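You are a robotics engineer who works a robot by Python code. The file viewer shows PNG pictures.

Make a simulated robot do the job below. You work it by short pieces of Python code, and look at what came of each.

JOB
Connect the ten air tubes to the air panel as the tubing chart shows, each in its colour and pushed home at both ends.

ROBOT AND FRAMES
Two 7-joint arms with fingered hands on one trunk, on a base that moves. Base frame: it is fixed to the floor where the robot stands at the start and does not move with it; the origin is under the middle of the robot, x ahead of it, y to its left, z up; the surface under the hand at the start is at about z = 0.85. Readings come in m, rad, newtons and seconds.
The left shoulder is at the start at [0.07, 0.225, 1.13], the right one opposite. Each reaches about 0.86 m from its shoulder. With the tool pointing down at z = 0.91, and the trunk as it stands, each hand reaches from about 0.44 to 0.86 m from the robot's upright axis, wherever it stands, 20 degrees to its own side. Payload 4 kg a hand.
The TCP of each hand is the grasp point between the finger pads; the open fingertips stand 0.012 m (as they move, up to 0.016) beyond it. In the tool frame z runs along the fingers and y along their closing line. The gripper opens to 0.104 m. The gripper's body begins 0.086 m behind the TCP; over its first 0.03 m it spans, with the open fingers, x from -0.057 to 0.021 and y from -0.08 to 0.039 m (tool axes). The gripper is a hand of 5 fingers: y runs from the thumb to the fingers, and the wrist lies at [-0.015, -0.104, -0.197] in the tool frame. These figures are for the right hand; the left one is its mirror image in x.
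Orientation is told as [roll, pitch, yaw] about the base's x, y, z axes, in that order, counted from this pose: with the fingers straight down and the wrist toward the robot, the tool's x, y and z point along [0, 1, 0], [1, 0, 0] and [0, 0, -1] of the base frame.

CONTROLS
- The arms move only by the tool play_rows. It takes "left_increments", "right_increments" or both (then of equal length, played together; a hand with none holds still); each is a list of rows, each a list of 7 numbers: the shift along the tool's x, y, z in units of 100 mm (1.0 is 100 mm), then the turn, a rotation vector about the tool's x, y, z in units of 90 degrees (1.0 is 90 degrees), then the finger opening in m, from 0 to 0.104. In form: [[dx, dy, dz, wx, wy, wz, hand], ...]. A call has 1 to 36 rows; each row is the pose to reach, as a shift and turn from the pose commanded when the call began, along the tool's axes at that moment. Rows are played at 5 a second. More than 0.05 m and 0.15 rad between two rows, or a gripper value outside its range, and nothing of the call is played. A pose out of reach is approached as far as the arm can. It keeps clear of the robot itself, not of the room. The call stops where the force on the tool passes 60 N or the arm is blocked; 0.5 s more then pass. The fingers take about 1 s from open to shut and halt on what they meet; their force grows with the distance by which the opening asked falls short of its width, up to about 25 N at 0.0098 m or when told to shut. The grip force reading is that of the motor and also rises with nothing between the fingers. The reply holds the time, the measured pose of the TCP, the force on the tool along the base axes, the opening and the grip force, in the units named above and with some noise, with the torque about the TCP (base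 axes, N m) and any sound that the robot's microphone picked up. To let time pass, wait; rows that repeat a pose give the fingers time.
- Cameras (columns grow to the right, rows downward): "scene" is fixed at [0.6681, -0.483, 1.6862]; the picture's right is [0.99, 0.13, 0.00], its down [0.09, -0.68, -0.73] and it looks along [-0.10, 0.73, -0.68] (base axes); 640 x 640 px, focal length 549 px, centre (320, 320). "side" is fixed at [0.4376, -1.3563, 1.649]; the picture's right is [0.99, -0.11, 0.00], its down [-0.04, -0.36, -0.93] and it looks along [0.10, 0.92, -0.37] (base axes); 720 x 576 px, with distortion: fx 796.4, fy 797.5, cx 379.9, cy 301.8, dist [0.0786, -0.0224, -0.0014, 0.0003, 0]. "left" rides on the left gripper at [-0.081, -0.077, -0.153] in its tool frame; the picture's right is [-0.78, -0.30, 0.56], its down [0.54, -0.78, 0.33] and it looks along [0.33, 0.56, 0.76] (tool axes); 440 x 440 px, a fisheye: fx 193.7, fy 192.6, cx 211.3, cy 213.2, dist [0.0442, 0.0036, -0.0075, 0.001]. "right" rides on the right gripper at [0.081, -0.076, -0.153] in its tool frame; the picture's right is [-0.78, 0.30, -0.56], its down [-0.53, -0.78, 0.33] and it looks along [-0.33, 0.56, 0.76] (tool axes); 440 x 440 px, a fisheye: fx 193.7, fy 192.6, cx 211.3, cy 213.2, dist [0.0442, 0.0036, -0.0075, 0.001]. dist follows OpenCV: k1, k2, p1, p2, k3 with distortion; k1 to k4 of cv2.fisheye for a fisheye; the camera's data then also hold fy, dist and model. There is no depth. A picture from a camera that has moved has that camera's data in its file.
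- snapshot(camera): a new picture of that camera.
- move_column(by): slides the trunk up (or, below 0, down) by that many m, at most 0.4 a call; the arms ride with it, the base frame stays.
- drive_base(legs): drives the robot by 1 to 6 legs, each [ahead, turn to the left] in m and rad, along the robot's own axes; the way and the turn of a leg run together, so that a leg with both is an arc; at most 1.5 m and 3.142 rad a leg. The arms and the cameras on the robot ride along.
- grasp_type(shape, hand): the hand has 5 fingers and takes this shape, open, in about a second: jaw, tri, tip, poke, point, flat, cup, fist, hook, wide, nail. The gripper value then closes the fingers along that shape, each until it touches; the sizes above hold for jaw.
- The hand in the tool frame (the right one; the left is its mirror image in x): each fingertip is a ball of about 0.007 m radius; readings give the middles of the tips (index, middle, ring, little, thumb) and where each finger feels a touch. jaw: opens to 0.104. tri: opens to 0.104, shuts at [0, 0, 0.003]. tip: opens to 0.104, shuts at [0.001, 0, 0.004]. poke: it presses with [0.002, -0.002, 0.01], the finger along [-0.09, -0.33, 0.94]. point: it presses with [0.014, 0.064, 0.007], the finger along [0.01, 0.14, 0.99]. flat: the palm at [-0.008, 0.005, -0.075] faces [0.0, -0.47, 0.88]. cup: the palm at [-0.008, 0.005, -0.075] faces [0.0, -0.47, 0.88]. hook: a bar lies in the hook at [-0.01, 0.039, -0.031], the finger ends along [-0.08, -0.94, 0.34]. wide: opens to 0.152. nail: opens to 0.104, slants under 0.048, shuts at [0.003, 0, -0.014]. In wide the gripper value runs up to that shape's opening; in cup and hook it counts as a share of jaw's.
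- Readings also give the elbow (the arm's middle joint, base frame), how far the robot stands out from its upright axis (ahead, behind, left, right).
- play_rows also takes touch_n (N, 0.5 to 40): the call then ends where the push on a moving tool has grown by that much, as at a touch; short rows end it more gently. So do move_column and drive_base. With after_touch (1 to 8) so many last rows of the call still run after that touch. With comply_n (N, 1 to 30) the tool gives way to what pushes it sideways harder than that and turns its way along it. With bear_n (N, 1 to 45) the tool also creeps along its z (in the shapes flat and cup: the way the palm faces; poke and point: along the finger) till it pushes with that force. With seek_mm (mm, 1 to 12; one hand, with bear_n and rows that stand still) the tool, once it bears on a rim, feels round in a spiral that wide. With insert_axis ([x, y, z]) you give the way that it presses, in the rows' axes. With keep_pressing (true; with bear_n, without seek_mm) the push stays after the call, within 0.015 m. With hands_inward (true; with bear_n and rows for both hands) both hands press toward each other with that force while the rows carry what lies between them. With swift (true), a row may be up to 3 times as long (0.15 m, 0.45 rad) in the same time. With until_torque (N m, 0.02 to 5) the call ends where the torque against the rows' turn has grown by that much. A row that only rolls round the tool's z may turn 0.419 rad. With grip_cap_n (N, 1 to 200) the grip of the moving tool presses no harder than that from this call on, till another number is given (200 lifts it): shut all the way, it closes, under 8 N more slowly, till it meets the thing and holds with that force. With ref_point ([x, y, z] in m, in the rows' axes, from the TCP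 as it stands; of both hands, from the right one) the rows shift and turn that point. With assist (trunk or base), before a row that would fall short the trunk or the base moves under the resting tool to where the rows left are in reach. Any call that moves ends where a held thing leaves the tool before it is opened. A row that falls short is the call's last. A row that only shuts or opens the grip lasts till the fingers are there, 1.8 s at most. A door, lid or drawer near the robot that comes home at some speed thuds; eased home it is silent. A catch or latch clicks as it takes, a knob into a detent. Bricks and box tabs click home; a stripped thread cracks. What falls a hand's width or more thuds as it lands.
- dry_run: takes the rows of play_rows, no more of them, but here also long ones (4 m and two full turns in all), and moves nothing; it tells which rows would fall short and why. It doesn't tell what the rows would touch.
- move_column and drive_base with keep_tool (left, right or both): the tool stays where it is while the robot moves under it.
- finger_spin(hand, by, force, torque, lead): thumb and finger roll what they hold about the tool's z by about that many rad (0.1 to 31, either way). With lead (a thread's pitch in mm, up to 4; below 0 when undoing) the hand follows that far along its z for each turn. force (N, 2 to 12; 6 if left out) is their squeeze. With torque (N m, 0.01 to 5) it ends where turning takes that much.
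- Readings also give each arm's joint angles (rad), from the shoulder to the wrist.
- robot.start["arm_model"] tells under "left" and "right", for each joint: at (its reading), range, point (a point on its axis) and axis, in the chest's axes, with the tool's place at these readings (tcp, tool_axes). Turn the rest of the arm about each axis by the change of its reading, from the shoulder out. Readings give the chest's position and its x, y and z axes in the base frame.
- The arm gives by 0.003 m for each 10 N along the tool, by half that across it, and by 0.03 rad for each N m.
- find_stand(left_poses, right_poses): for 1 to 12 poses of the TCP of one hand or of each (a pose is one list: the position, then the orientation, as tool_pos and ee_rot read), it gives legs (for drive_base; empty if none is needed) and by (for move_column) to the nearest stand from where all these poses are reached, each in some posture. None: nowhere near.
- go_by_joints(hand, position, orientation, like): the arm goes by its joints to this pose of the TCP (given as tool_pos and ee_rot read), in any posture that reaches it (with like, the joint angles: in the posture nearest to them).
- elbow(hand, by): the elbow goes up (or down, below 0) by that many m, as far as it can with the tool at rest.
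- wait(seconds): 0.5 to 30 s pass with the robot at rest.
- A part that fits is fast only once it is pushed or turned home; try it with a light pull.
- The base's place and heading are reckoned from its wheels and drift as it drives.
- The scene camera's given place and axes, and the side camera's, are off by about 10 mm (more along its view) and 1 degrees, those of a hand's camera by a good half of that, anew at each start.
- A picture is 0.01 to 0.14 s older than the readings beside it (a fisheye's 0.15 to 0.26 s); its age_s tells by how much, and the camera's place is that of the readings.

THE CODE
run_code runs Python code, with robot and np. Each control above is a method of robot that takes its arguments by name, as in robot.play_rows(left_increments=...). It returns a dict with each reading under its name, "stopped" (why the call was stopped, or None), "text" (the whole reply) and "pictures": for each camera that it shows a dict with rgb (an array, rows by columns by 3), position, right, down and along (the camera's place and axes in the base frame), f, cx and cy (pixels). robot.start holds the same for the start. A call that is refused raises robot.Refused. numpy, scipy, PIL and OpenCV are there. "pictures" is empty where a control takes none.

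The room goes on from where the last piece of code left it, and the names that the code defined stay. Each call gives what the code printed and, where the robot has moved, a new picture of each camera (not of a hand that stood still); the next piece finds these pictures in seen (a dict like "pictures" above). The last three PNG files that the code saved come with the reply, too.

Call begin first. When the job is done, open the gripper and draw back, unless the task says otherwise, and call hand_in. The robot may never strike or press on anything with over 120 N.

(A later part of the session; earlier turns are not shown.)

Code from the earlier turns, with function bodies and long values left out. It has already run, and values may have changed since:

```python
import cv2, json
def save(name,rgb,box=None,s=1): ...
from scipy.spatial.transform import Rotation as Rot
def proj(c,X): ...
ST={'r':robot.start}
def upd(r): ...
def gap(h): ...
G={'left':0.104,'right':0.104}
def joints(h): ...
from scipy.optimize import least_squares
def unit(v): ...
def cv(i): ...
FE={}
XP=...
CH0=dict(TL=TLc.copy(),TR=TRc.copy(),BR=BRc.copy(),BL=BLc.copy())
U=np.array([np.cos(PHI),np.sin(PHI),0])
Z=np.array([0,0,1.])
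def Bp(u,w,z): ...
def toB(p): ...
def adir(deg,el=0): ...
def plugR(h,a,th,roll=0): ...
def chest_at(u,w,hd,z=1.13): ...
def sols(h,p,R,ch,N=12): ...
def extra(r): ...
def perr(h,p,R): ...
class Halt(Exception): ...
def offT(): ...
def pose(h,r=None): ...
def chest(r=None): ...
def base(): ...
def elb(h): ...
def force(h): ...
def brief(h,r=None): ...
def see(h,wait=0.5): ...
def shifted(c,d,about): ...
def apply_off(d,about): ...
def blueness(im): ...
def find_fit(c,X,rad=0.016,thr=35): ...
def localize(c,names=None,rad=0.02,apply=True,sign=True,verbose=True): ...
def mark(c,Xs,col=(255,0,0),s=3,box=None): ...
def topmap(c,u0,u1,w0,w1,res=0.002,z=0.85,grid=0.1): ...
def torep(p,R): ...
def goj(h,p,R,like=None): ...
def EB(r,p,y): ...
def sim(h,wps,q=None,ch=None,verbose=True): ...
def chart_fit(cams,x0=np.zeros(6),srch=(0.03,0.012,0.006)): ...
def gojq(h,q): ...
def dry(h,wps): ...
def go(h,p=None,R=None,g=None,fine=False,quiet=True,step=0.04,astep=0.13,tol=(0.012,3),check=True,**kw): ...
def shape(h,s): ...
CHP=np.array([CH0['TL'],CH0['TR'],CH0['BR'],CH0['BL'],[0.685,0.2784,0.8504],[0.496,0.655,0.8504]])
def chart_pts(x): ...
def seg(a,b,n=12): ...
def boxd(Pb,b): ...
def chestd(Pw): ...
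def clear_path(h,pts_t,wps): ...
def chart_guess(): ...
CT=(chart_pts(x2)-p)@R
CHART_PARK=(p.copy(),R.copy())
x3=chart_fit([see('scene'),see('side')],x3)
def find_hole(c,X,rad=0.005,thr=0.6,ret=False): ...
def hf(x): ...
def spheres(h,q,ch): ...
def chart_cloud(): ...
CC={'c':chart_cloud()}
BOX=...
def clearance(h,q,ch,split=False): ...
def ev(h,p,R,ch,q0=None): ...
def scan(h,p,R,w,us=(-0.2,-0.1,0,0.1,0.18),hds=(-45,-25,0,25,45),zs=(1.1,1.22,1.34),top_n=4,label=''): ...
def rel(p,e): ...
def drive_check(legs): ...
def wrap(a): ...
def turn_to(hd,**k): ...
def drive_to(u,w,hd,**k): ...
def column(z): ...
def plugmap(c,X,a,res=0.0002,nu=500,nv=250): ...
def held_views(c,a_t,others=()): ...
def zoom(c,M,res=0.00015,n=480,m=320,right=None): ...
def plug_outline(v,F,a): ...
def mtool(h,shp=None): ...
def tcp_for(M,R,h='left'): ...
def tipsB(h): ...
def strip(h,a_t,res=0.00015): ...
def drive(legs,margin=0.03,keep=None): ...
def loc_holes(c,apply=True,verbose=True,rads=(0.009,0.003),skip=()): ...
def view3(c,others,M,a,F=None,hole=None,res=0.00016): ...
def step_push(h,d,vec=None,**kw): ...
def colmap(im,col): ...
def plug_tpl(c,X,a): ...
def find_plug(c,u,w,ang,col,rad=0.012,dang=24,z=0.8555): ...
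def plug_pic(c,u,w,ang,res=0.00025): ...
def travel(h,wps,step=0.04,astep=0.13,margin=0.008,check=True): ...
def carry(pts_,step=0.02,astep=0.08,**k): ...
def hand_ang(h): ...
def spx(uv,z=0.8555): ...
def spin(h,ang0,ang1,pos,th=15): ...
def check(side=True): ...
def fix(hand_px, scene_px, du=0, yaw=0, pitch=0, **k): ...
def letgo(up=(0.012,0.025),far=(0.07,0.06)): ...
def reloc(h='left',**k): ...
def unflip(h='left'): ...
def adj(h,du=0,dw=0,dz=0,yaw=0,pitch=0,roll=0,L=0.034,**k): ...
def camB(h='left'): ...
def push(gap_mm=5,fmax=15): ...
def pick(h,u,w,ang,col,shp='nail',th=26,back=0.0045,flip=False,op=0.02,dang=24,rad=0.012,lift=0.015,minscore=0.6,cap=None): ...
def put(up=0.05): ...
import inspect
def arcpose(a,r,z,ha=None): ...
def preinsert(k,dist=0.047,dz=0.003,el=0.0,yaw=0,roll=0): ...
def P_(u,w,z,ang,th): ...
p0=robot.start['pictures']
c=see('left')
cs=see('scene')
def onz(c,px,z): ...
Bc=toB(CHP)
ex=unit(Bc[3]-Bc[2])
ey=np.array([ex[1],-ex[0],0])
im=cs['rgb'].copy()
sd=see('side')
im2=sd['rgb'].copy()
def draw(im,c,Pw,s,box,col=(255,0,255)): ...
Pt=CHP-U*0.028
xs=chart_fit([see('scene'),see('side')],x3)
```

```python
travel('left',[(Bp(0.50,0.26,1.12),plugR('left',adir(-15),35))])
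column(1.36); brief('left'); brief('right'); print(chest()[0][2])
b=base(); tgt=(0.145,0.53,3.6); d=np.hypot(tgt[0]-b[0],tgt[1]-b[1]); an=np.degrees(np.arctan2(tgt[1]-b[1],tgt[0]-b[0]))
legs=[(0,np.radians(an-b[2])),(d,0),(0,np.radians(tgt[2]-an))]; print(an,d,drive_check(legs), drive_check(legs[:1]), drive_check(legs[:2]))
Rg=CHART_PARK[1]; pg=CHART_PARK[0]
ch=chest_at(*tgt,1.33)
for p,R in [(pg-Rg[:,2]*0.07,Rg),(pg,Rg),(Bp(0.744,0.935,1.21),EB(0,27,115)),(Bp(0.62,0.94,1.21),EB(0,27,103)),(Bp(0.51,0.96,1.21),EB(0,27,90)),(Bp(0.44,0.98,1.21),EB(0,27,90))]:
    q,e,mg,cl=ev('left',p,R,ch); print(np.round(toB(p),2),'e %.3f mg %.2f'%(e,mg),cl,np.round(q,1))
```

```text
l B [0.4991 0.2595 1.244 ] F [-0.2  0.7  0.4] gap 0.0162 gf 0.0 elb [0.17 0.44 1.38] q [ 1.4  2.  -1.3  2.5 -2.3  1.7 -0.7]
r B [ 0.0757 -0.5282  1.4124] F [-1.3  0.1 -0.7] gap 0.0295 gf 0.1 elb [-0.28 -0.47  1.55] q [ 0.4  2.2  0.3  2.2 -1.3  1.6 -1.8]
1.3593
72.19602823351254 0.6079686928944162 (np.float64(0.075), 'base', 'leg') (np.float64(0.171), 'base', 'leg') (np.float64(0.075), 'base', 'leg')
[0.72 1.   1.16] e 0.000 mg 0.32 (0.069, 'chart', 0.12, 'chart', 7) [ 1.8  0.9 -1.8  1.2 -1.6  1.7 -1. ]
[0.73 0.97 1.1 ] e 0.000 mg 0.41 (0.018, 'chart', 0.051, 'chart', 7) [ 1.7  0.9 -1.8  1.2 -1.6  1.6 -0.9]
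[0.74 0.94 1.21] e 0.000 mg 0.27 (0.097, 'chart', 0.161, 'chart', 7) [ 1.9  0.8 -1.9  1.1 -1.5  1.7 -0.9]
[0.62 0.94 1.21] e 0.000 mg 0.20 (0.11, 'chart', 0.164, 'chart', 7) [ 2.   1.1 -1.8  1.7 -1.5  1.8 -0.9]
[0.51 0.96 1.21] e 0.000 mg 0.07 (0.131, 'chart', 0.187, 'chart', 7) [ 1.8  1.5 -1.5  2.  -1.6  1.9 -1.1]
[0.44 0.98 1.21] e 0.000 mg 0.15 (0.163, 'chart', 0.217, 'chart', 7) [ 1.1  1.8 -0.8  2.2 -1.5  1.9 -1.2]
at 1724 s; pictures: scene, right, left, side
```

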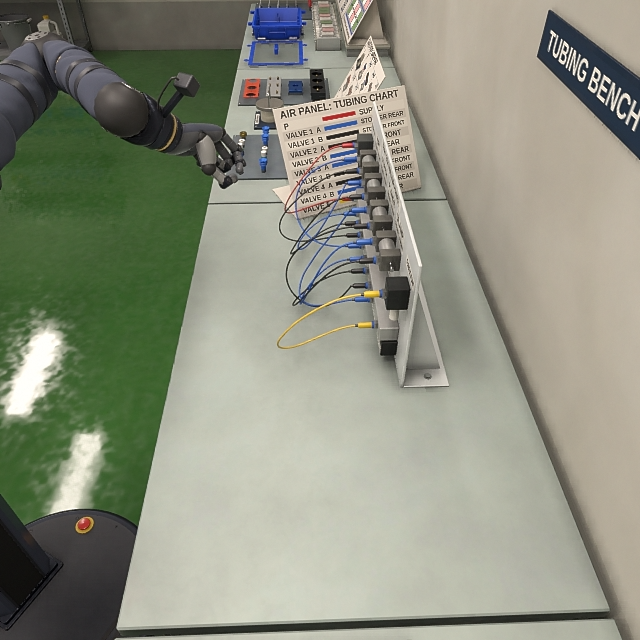

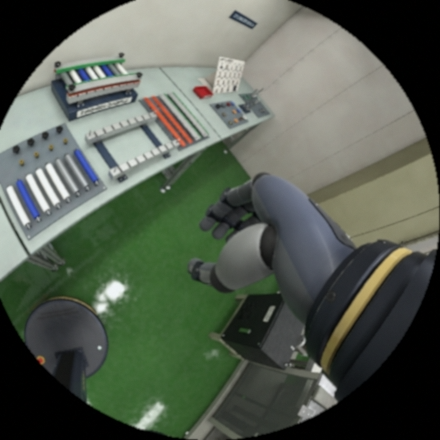

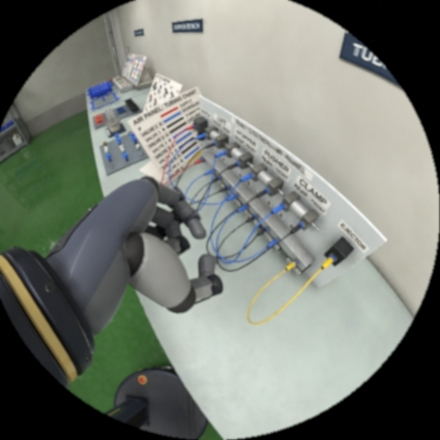

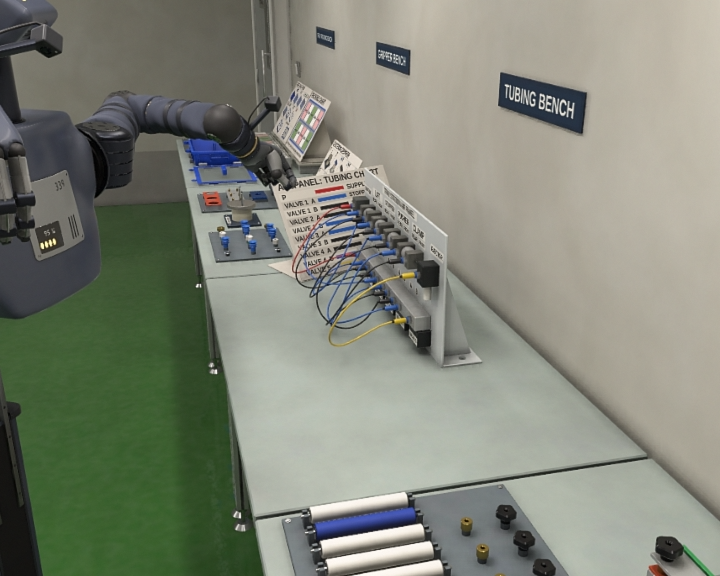

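```python
drive_to(*tgt); brief('left'); print(chest()[0][2])
c=see('left'); save('a.png',c['rgb'],s=2)
```

```text
base [-0.042 -0.049 68.956] 
base [ 0.175  0.517 69.127] 
base [0.173 0.523 6.446] 
l B [0.4338 1.0855 1.2431] F [0.5 0.6 0.3] gap 0.0162 gf 0.0 elb [0.06 1.04 1.39] q [ 1.4  2.  -1.3  2.5 -2.3  1.7 -0.7]
1.3592
at 1736 s; pictures: scene, right, left, side, a.png
```

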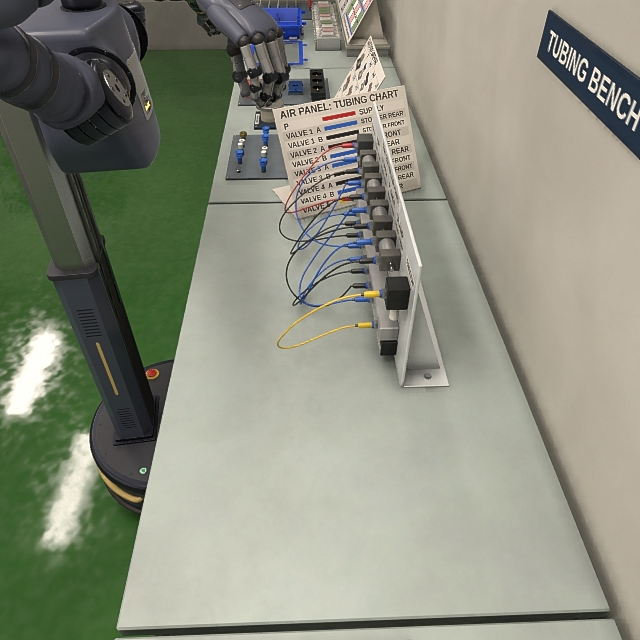

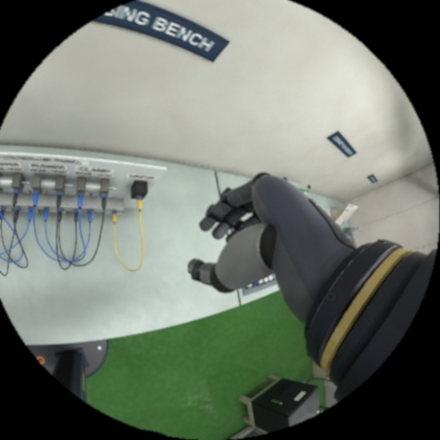

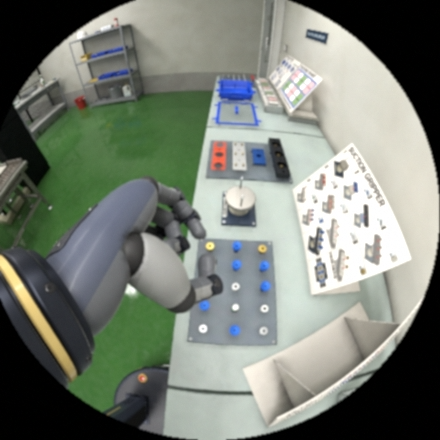

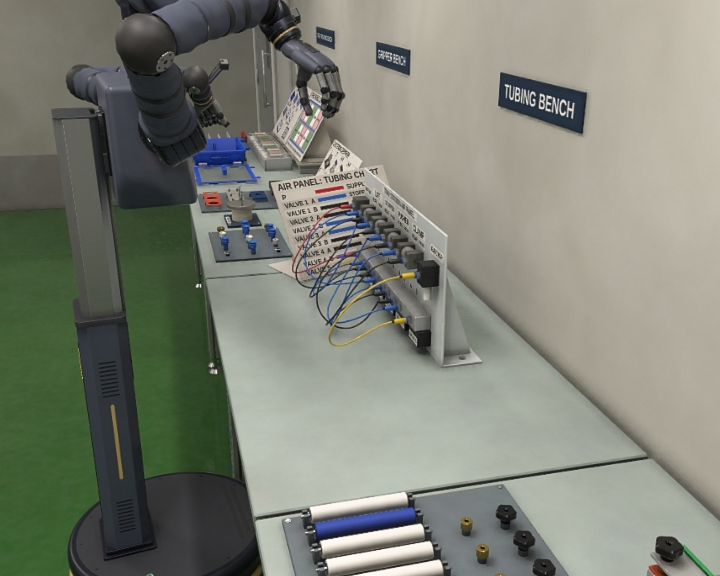

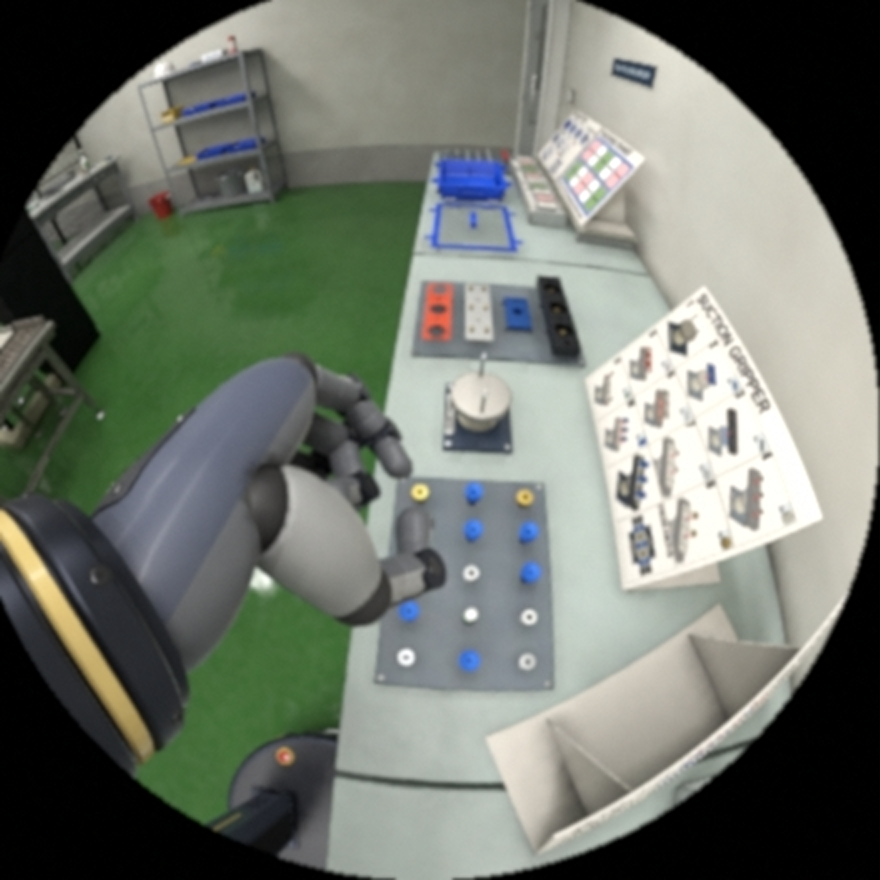

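```python
try: _=localize(see('right'),apply=False)
except Exception as e: print('loc',e)
shape('left','tri'); G['left']=0.04; step_push('left',0.0,grip_cap_n=200); print(gap('left'))
travel('left',[(Bp(0.58,1.02,1.24),EB(0,10,90)),(pg-Rg[:,2]*0.10,Rg)]); brief('left')
c=see('left'); save('a.png',draw(c['rgb'],c,chart_pts(xs),2.2,(0,0,440,440)))
```

```text
localize n 14 inl 7 med px 0.75 shift mm [-2.3  4.4  0.3] deg 0.52
0.0393
l B [0.7118 1.0073 1.1871] F [-0.3  0.1  0.7] gap 0.0393 gf 0.1 elb [0.4  1.03 1.36] q [ 1.5  1.  -1.3  1.2 -1.8  1.8 -1. ]
at 1744 s; pictures: scene, left, side, a.png
```

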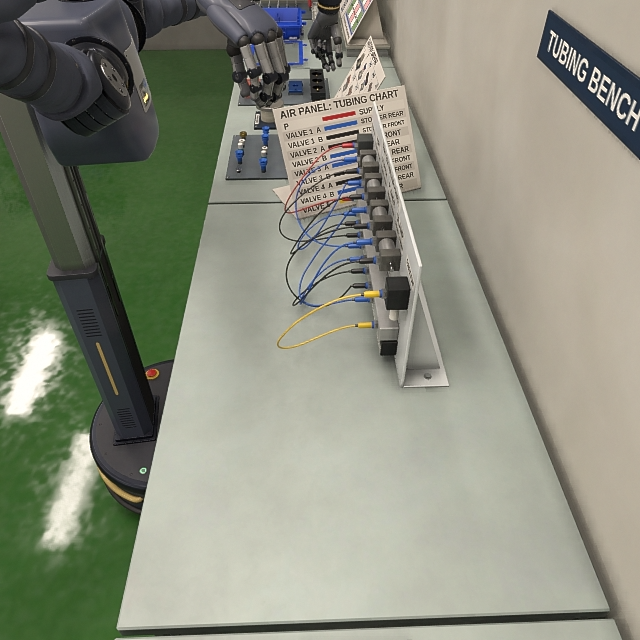

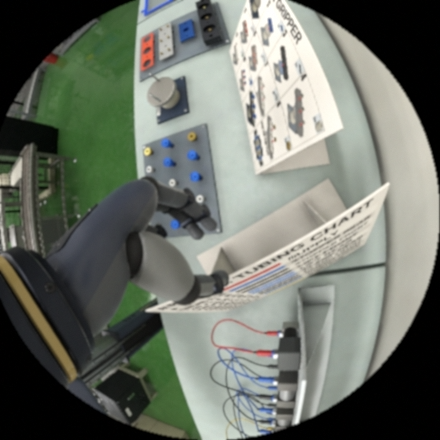

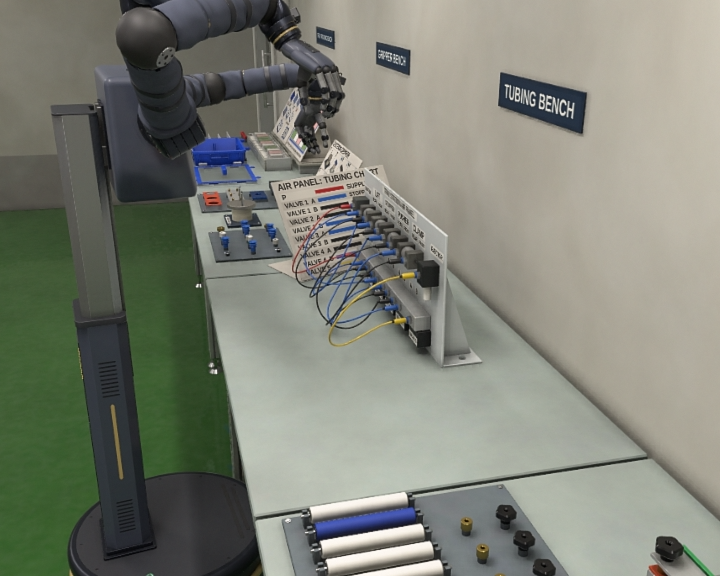

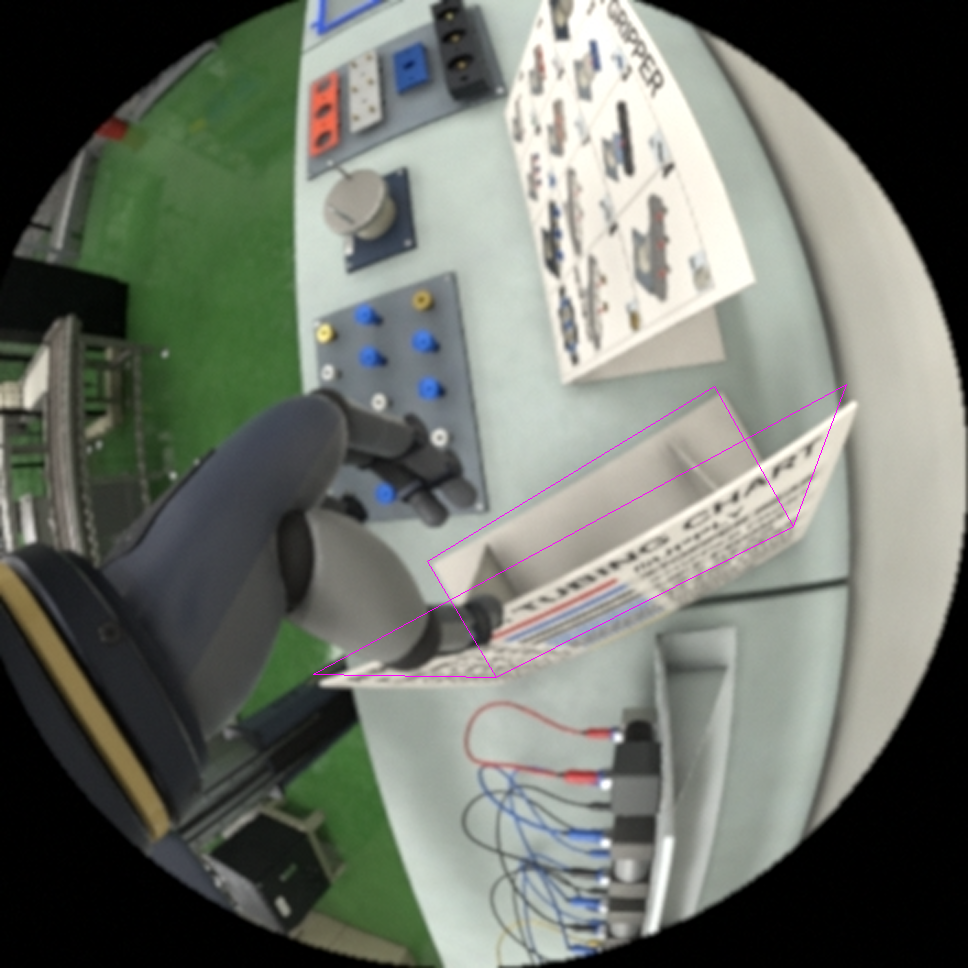

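```python
def fit_corners(c,obs,Pw,s=2.2,apply=True):
    idx=list(obs); uv=(np.array([obs[i] for i in idx])+0.5)/s-0.5; about=np.r_[c['position'][:2],0]
    f=lambda d:np.r_[(proj(shifted(c,d,about),Pw[idx])-uv).ravel(),d/[0.03,0.03,0.03,0.001]]
    r=least_squares(f,np.zeros(4),x_scale=0.001); d=r.x; print('shift mm',np.round(toB([d[0],d[1],d[3]])*1e3,1),'deg %.2f'%np.degrees(d[2]),'res',np.round(r.fun[:-4],1))
    if apply: apply_off(d,about)
fit_corners(c,{0:(322,686),1:(856,404),2:(800,540),4:(720,397),5:(430,570)},chart_pts(xs))
go('left',pg-Rg[:,2]*0.045,Rg,step=0.012,fine=True); brief('left'); print(base(), tipsB('left'))
c=see('left')
im=cv2.resize(c['rgb'],None,fx=2.2,fy=2.2,interpolation=cv2.INTER_CUBIC); Pw=chart_pts(xs)
for a,b in[(0,1),(1,2),(2,3),(3,0),(2,4),(4,5),(5,3)]:
    for t in np.linspace(0,1,25):
        uv=(proj(c,Pw[a]+(Pw[b]-Pw[a])*t).ravel()+0.5)*2.2-0.5; cv2.circle(im,(int(uv[0]),int(uv[1])),1,(255,0,255),-1)
save('a.png',im)
```

```text
shift mm [-5.  11.9  0. ] deg 0.16 res [-0.7  0.5  0.4  0.7 -1.1 -1.5  0.1 -0.2  1.  -0.4]
l B [0.7202 0.9865 1.1363] F [-0.1 -0.2  0. ] gap 0.0393 gf 0.0 elb [0.4  1.03 1.34] q [ 1.4  0.9 -1.3  1.3 -1.8  1.7 -0.9]
[0.1693 0.5331 6.6075] [[0.7192 1.0101 1.1208]
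 [0.7315 0.9623 1.1463]]
at 1747 s; pictures: scene, left, side, a.png
```

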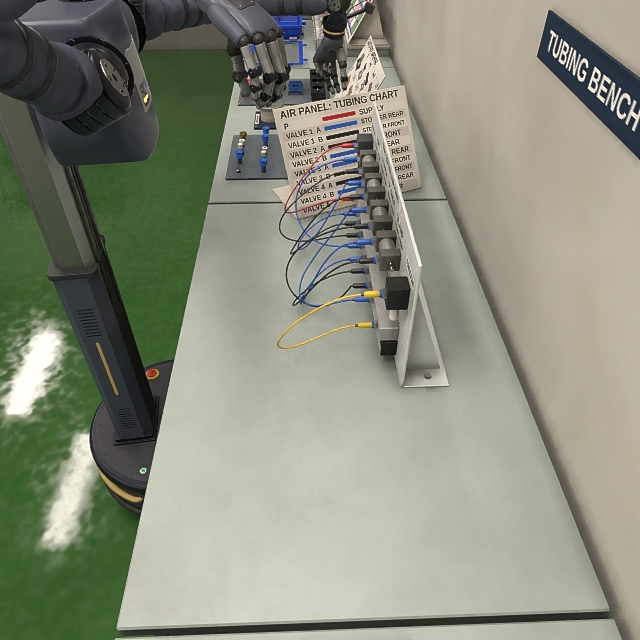

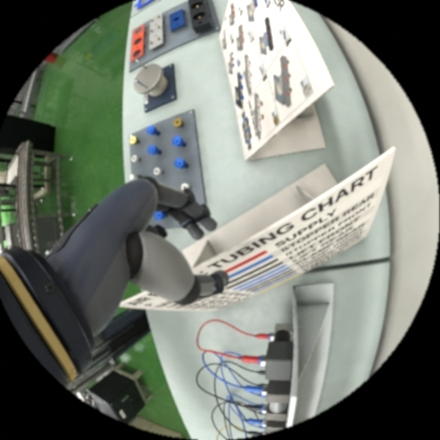

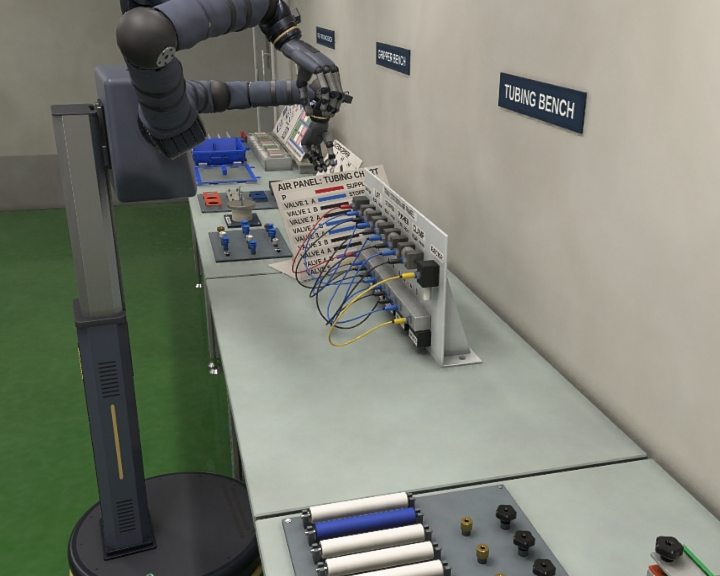

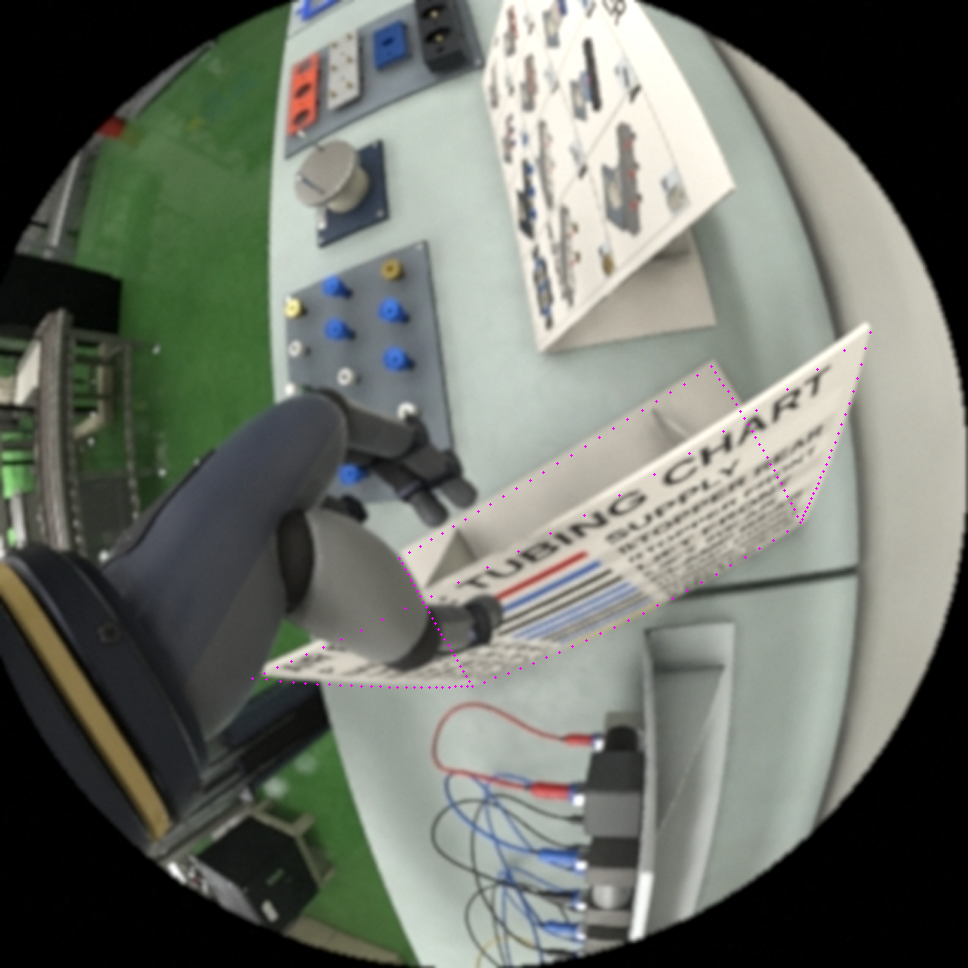

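```python
p1=pg+Rg[:,2]*0.003
r=go('left',p1,Rg,step=0.005,touch_n=4); print(force('left'))
go('left',p1,Rg,fine=True)
F0=np.array(upd(robot.wait(seconds=1.0))['left_force']) if 'left_force' in ST['r'] else None
print('F0',force('left'))
go('left',g=0.0,grip_cap_n=200); upd(robot.wait(seconds=0.8)); brief('left')
dep=adir(115)
go('left',p1-dep*0.033+Z*0.019,Rg,step=0.004); upd(robot.wait(seconds=0.5)); brief('left')
go('left',p1-dep*0.033+Z*0.035,Rg,step=0.004); upd(robot.wait(seconds=1.0)); brief('left')
xh=chart_fit([see('scene'),see('side')],chart_guess()); print(np.round(toB(chart_pts(xh)),3))
```

```text
[ 0.0181  1.4141 -0.2   ]
F0 [-0.1387 -0.8893  0.2   ]
l B [0.7298 0.9689 1.0964] F [-0.1 -0.  -0.3] gap 0.0 gf 25.5 elb [0.42 1.02 1.33] q [ 1.3  0.8 -1.4  1.2 -1.9  1.7 -0.9] left_touch: [[-0.0075, -0.0015, 0.0039], [0.0092, 0.0, 0.0042], -, -, [-0.0002, -0.0029, 0.0026]]
l B [0.7457 0.9353 1.1136] F [ 0.3 -0.1 -3. ] gap 0.0 gf 24.5 elb [0.44 1.   1.33] q [ 1.4  0.8 -1.4  1.2 -1.9  1.7 -0.8] left_touch: [[-0.0087, -0.0016, 0.0052], [0.0092, -0.0005, 0.0046], -, -, [0.0, -0.0036, 0.0031]]
l B [0.7422 0.9374 1.1288] F [ 0.2 -0.  -3. ] gap 0.0 gf 25.0 elb [0.43 1.01 1.34] q [ 1.4  0.8 -1.3  1.3 -1.8  1.7 -0.8] left_touch: [[-0.0087, -0.0002, 0.0054], [0.0085, 0.0006, 0.0044], -, -, [0.0001, -0.0032, 0.0032]]
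chart n 26 inl 26 shift B [0.122  0.5739 0.0329] rot B deg [ 9.4 -3.3 94.7]
[[0.542 0.854 1.149]
 [0.933 1.019 1.145]
 [0.969 0.92  0.863]
 [0.582 0.754 0.869]
 [0.896 1.091 0.89 ]
 [0.509 0.925 0.895]]
at 1759 s; pictures: scene, left, side
```

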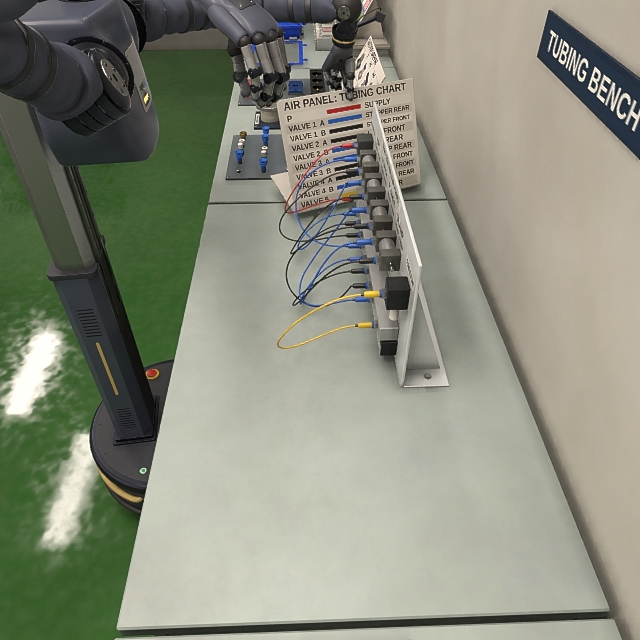

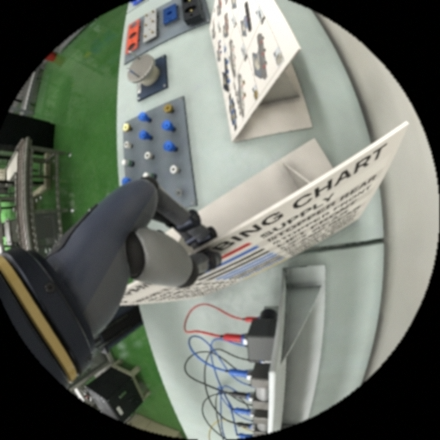

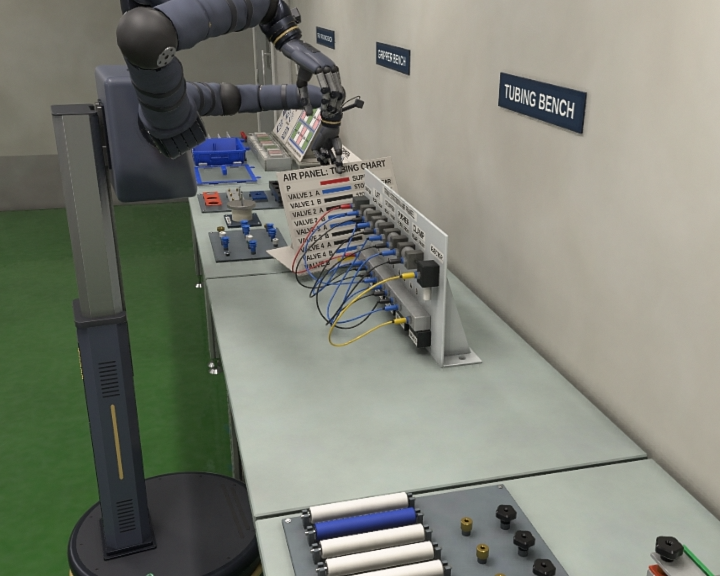

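```python
p,R=pose('left'); CT=(chart_pts(xh)-p)@R; print(np.round(CT,3))
CC['c']=np.array([[9.,9,9]])
def cloudT():
    Pc=CT; a=np.linspace(0,1,15)[:,None,None]; b=np.linspace(0,1,10)[None,:,None]
    return np.vstack([((Pc[0]*(1-a)+Pc[1]*a)*(1-b)+(Pc[3]*(1-a)+Pc[2]*a)*b).reshape(-1,3),((Pc[3]*(1-a)+Pc[2]*a)*(1-b)+(Pc[5]*(1-a)+Pc[4]*a)*b).reshape(-1,3)])
BOX['loops']=(0.525,0.74,0.16,0.785,0.87,1.065)
wps=[(Bp(0.735,0.947,1.17),EB(0,27,114)),(Bp(0.715,0.955,1.21),EB(0,27,112)),(Bp(0.62,0.955,1.21),EB(0,27,103)),(Bp(0.53,0.965,1.21),EB(0,27,90))]
clear_path('left',cloudT(),wps); print(dry('left',wps)); sim('left',wps)
```

```text
[[ 0.217 -0.001 -0.023]
 [-0.208 -0.014 -0.01 ]
 [-0.197  0.021  0.288]
 [ 0.225  0.03   0.275]
 [-0.203  0.174  0.181]
 [ 0.218  0.184  0.167]]
[0.735 0.947 1.17 ] {'panel': 0.029, 'foot': 0.031, 'gusset': 0.053, 'manif': 0.063, 'wall': 0.071, 'plate': 0.013, 'nchart': 0.028, 'table': 0.014, 'sup': 0.058, 'loops': 0.0}
[0.715 0.955 1.21 ] {'panel': 0.042, 'foot': 0.066, 'gusset': 0.065, 'manif': 0.076, 'wall': 0.08, 'plate': 0.036, 'nchart': 0.026, 'table': 0.055, 'sup': 0.058, 'loops': 0.0}
[0.62  0.955 1.21 ] {'panel': 0.054, 'gusset': 0.079, 'plate': 0.066, 'nchart': 0.026, 'sup': 0.059, 'loops': 0.0}
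[0.53  0.965 1.21 ] {'panel': 0.057, 'plate': 0.064, 'nchart': 0.053, 'sup': 0.065, 'loops': 0.043}
every row is in reach
[0.74 0.95 1.17] err 0.000 margin 0.33 q [ 1.7  0.8 -1.7  1.3 -1.6  1.7 -0.8] elb [0.42 1.02 1.39] wr [0.72 0.94 1.39]
[0.72 0.96 1.21] err 0.000 margin 0.31 q [ 1.8  0.9 -1.8  1.3 -1.5  1.7 -0.9] elb [0.4  1.03 1.43] wr [0.7  0.95 1.43]
[0.62 0.96 1.21] err 0.000 margin 0.27 q [ 1.9  1.2 -1.8  1.8 -1.6  1.7 -0.9] elb [0.32 1.07 1.41] wr [0.61 0.95 1.43]
[0.53 0.97 1.21] err 0.000 margin 0.21 q [ 1.8  1.4 -1.6  2.1 -1.6  1.8 -1.1] elb [0.24 1.09 1.39] wr [0.51 0.96 1.43]
at 1759 s; pictures: scene, side
```

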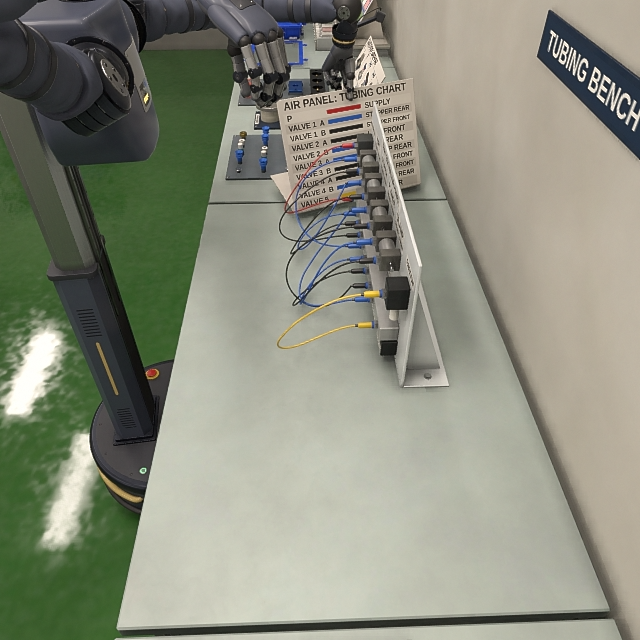

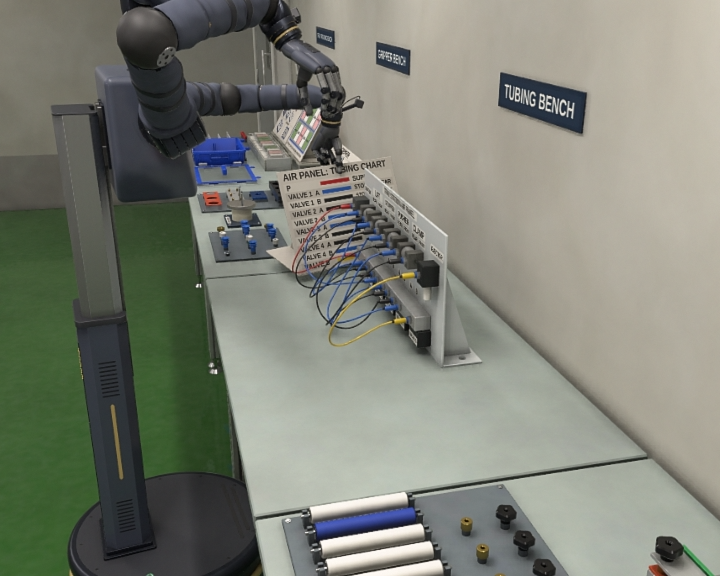

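```python
travel('left',wps[:2],step=0.007,astep=0.03); brief('left')
travel('left',wps[2:],step=0.01,astep=0.03); upd(robot.wait(seconds=1.0)); brief('left')
xh=chart_fit([see('scene'),see('side')],chart_guess()); p,R=pose('left'); print(np.round((chart_pts(xh)-p)@R-CT,3))
```

```text
l B [0.7175 0.954  1.2105] F [-0.6 -0.  -2.9] gap 0.0 gf 25.7 elb [0.41 1.02 1.37] q [ 1.6  0.9 -1.4  1.3 -1.8  1.9 -0.9] left_touch: [[-0.0085, -0.0001, 0.005], [0.0081, 0.0007, 0.0036], -, -, [-0.0007, -0.0033, 0.002]]
l B [0.5277 0.968  1.2112] F [ 0.1  0.2 -2.9] gap 0.0 gf 24.8 elb [0.24 1.09 1.38] q [ 1.5  1.4 -1.3  2.1 -1.7  1.8 -1.1] left_touch: [[-0.0094, 0.0024, 0.0062], [0.0061, -0.001, 0.0053], -, -, [-0.004, -0.0025, 0.0022]]
chart n 48 inl 47 shift B [-0.087   0.6046  0.1147] rot B deg [ 9.9 -3.5 81. ]
[[-0.008 -0.042  0.018]
 [-0.003  0.039 -0.015]
 [-0.019  0.039 -0.015]
 [-0.025 -0.041  0.018]
 [ 0.018  0.036 -0.014]
 [ 0.012 -0.043  0.018]]
at 1768 s; pictures: scene, left, side
```

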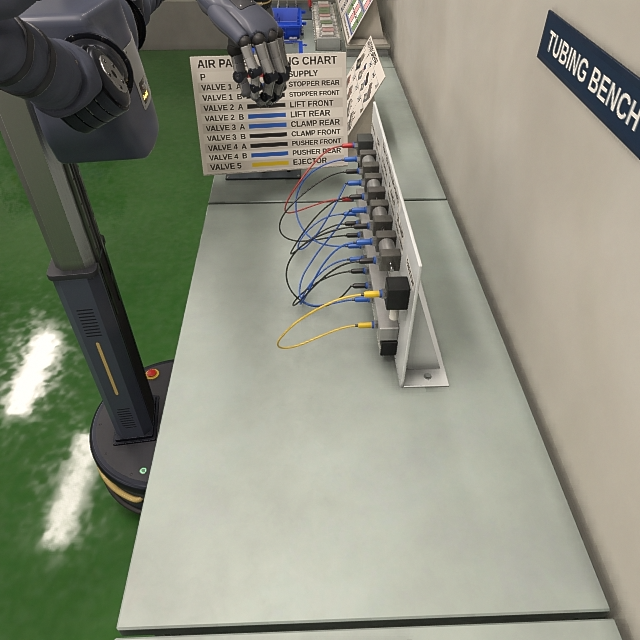

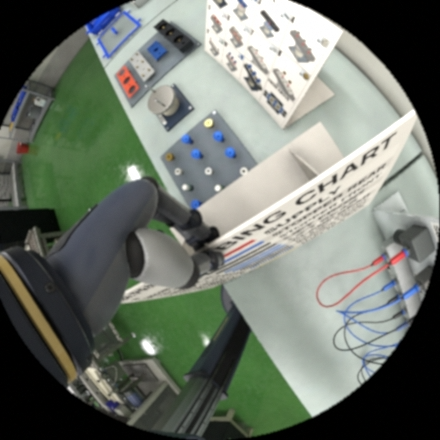

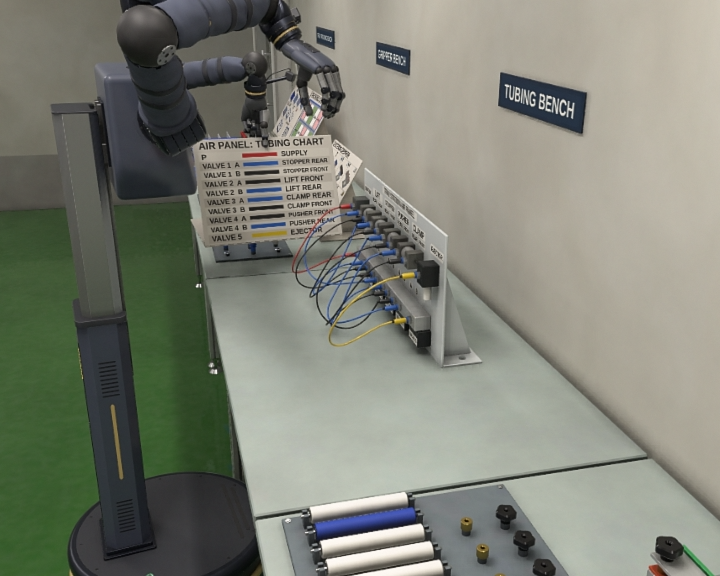

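```python
def refit():
    global CT,xh
    xh=chart_fit([see('scene'),see('side')],chart_guess()); p,R=pose('left'); Pw=chart_pts(xh); CT=(Pw-p)@R
    Pb=toB(Pw); yaw=np.degrees(np.arctan2(*(Pb[0]-Pb[1])[1::-1]))-90
    print('chart yaw %.1f'%yaw,'top mid in tool',np.round(CT[:2].mean(0),4),'bottom z',np.round(Pb[2:,2],3)); return Pb
refit()
drive([(-0.22,0)],keep='left'); brief('left'); refit()
wps=[(Bp(0.42,0.98,1.21),EB(0,27,85)),(Bp(0.39,0.99,1.21),EB(0,27,45)),(Bp(0.39,0.97,1.21),EB(0,27,0))]
clear_path('left',cloudT(),wps); print(dry('left',wps)); sim('left',wps)
```

```text
chart n 48 inl 47 shift B [-0.087   0.6046  0.1147] rot B deg [ 9.9 -3.5 81. ]
chart yaw -260.7 top mid in tool [-0.0007 -0.0086 -0.0152] bottom z [0.94  0.954 0.968 0.982]
base [-0.04   0.508  6.493] 
l B [0.5391 0.9645 1.2111] F [ 0.4 -0.3 -2.4] gap 0.0 gf 25.1 elb [0.22 0.99 1.38] q [ 1.5  0.8 -1.3  1.1 -1.9  1.8 -1.5] left_touch: [[-0.0081, -0.0003, 0.0049], [0.009, 0.002, 0.0056], -, -, [0.0009, -0.0027, 0.0024]]
chart n 52 inl 51 shift B [-0.079   0.6007  0.1137] rot B deg [ 4.3 -7.1 62.5]
chart yaw 80.4 top mid in tool [ 0.0026 -0.0087 -0.0142] bottom z [0.959 0.941 0.981 0.963]
[0.42 0.98 1.21] {'panel': 0.057, 'gusset': 0.067, 'ufit': 0.058, 'manif': 0.06, 'plate': 0.054, 'sup': 0.028, 'loops': 0.03}
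[0.39 0.99 1.21] {'plate': 0.058, 'loops': 0.0}
[0.39 0.97 1.21] {'plate': 0.047, 'loops': 0.009}
every row is in reach
[0.42 0.98 1.21] err 0.000 margin 0.31 q [ 1.8  1.2 -1.7  1.6 -1.7  1.7 -1.4] elb [0.1  1.05 1.4 ] wr [0.4  0.98 1.43]
[0.39 0.99 1.21] err 0.000 margin 0.35 q [ 1.7  1.3 -1.6  1.7 -1.7  1.6 -2.1] elb [0.07 1.06 1.39] wr [0.38 1.   1.43]
[0.39 0.97 1.21] err 0.000 margin 0.16 q [ 1.7  1.3 -1.5  1.7 -1.6  1.5 -2.8] elb [0.09 1.06 1.39] wr [0.39 0.99 1.43]
at 1773 s; pictures: scene, right, left, side
```

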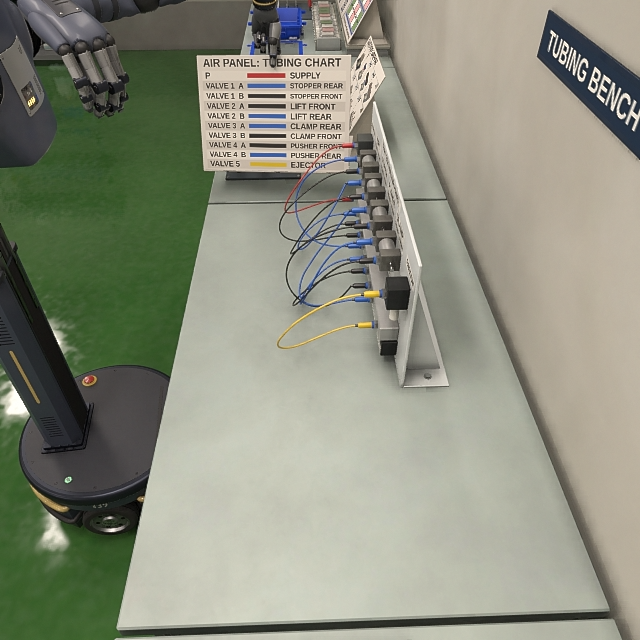

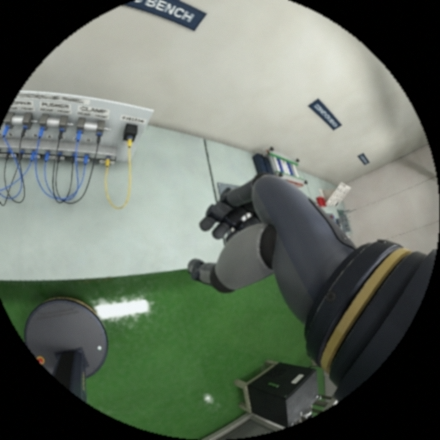

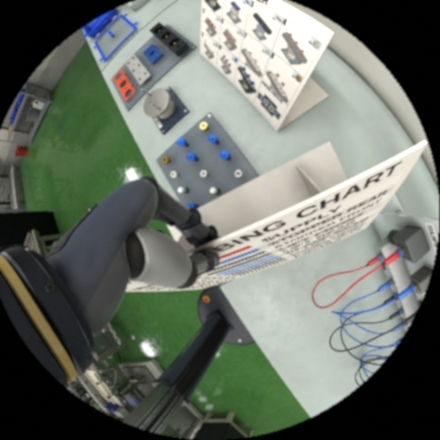

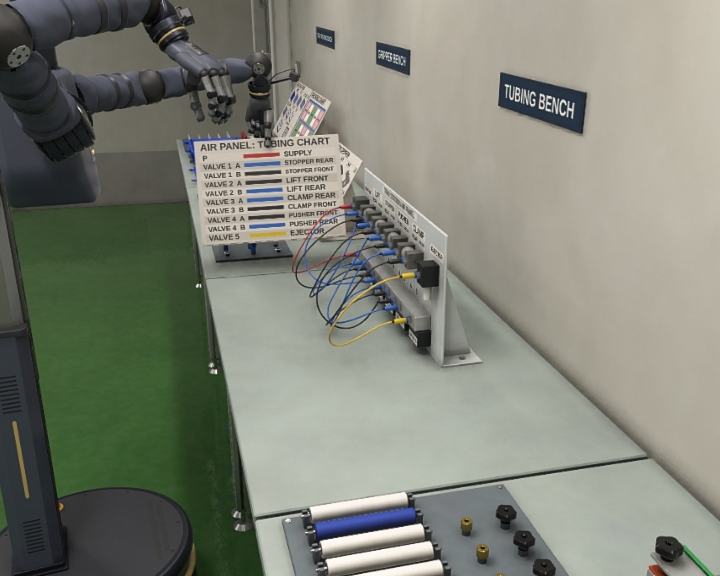

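```python
from scipy.interpolate import PchipInterpolator
def smooth(pts_,n=36,pitch=27,**kw):
    p0,Ra=pose('left'); y0=hand_yaw()
    A_=np.array([np.r_[toB(p0),y0]]+[list(x) for x in pts_],float)
    s=np.r_[0,np.cumsum(np.linalg.norm(np.diff(A_,axis=0)*[1,1,1,0.004],axis=1))]; f=PchipInterpolator(s/s[-1],A_)
    t=np.arange(1,n+1)/n; t=t-np.sin(2*np.pi*t)/(2*np.pi)
    return [(Bp(*x[:3]),EB(0,pitch,x[3])) for x in f(t)]
def hand_yaw():
    y=toB(pose('left')[1][:,0]); return np.degrees(np.arctan2(y[1],y[0]))-90
def playw(wps,**kw):
    p0,Ra=pose('left'); rows=[[float(v) for v in np.r_[Ra.T@(p-p0)*10,Rot.from_matrix(Ra.T@R).as_rotvec()/(np.pi/2),G['left']]] for p,R in wps]
    t=robot.dry_run(left_increments=rows)['text'].split('\n')[0]
    if not t.startswith('every row'): raise Halt(t)
    r=upd(robot.play_rows(left_increments=rows,**kw)); brief('left')
    if r['stopped']: raise Halt(r['stopped'])
print(hand_yaw(),G['left'])
hy=hand_yaw(); 
if hy<-180: 
    _hy=hand_yaw
    hand_yaw=lambda:wrap(_hy())
print(hand_yaw())
w1=smooth([(0.42,0.99,1.21,82),(0.37,1.0,1.21,45),(0.375,0.93,1.21,8),(0.39,0.76,1.21,0)])
clear_path('left',cloudT(),w1[5::6])
q=joints('left')
for p,R in w1[5::6]: q,e,mg,cl=ev('left',p,R,chest(),q)
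print(np.round(q,1))
for hd in(-5,-15,-25): q,e,mg,cl=ev('left',*w1[-1],chest_at(base()[0],base()[1],hd,chest()[0][2]),q); print(hd,round(e,3),round(mg,2),np.round(q,1))
for p in[Bp(0.43,0.5,1.21),Bp(0.45,0.32,1.21),Bp(0.45,0.32,1.11),Bp(0.59,0.37,1.10)]: q,e,mg,cl=ev('left',p,EB(0,27,0),chest_at(base()[0],base()[1],-25,chest()[0][2]),q); print(round(e,3),round(mg,2),np.round(q,1),cl)
```

```text
89.45133603372992 0.0
89.45133603372992
[0.517 0.969 1.211] {'panel': 0.057, 'gusset': 0.067, 'ufit': 0.058, 'manif': 0.06, 'plate': 0.054, 'sup': 0.028, 'loops': 0.031}
[0.422 0.99  1.21 ] {'ufit': 0.065, 'manif': 0.072, 'plate': 0.055, 'sup': 0.047, 'loops': 0.031}
[0.37  0.997 1.21 ] {'plate': 0.057, 'loops': 0.0}
[0.378 0.892 1.21 ] {'plate': 0.05, 'loops': 0.012}
[0.388 0.782 1.21 ] {'plate': 0.047, 'loops': 0.065}
[0.39 0.76 1.21] {'plate': 0.047, 'loops': 0.06}
[ 1.8  0.9 -1.7  2.  -1.6  1.5 -2.2]
-5 0.0 0.38 [ 1.7  1.2 -1.6  2.1 -1.6  1.6 -2.2]
-15 0.0 0.27 [ 1.5  1.5 -1.3  2.2 -1.6  1.6 -2.2]
-25 0.0 0.18 [ 1.   1.9 -0.9  2.3 -1.5  1.4 -2.2]
0.0 0.42 [ 1.8  0.9 -1.7  2.1 -1.6  1.6 -1.6] (0.152, 'loops', 0.195, 'body', 15)
0.0 0.53 [ 1.8  0.4 -1.8  1.6 -1.5  1.5 -1.5] (0.147, 'loops', 0.21, 'body', 12)
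0.0 0.62 [ 1.6  0.4 -1.8  1.6 -1.7  1.4 -1.5] (0.051, 'loops', 0.115, 'loops', 7)
0.0 0.65 [ 1.5  0.4 -1.7  1.2 -1.7  1.4 -1.9] (0.034, 'loops', 0.097, 'loops', 7)
at 1773 s; pictures: none, as the robot has not moved
```

```python
w1=smooth([(0.41,0.995,1.21,82),(0.345,1.01,1.21,45),(0.355,0.94,1.21,8),(0.40,0.70,1.21,0)])
playw(w1); Pb=refit(); print(np.round(Pb,3))
turn_to(-22,keep='left'); brief('left'); Pb=refit()
```

```text
Traceback (most recent call last):
  File "code185", line 2, in <module>
    playw(w1); Pb=refit(); print(np.round(Pb,3))
    ~~~~~^^^^
  File "code184", line 14, in playw
    r=upd(robot.play_rows(left_increments=rows,**kw)); brief('left')
          ~~~~~~~~~~~~~~~^^^^^^^^^^^^^^^^^^^^^^^^^^^
Refused: row 15 steps farther than a row can; nothing moved
at 1773 s; pictures: scene, side
```

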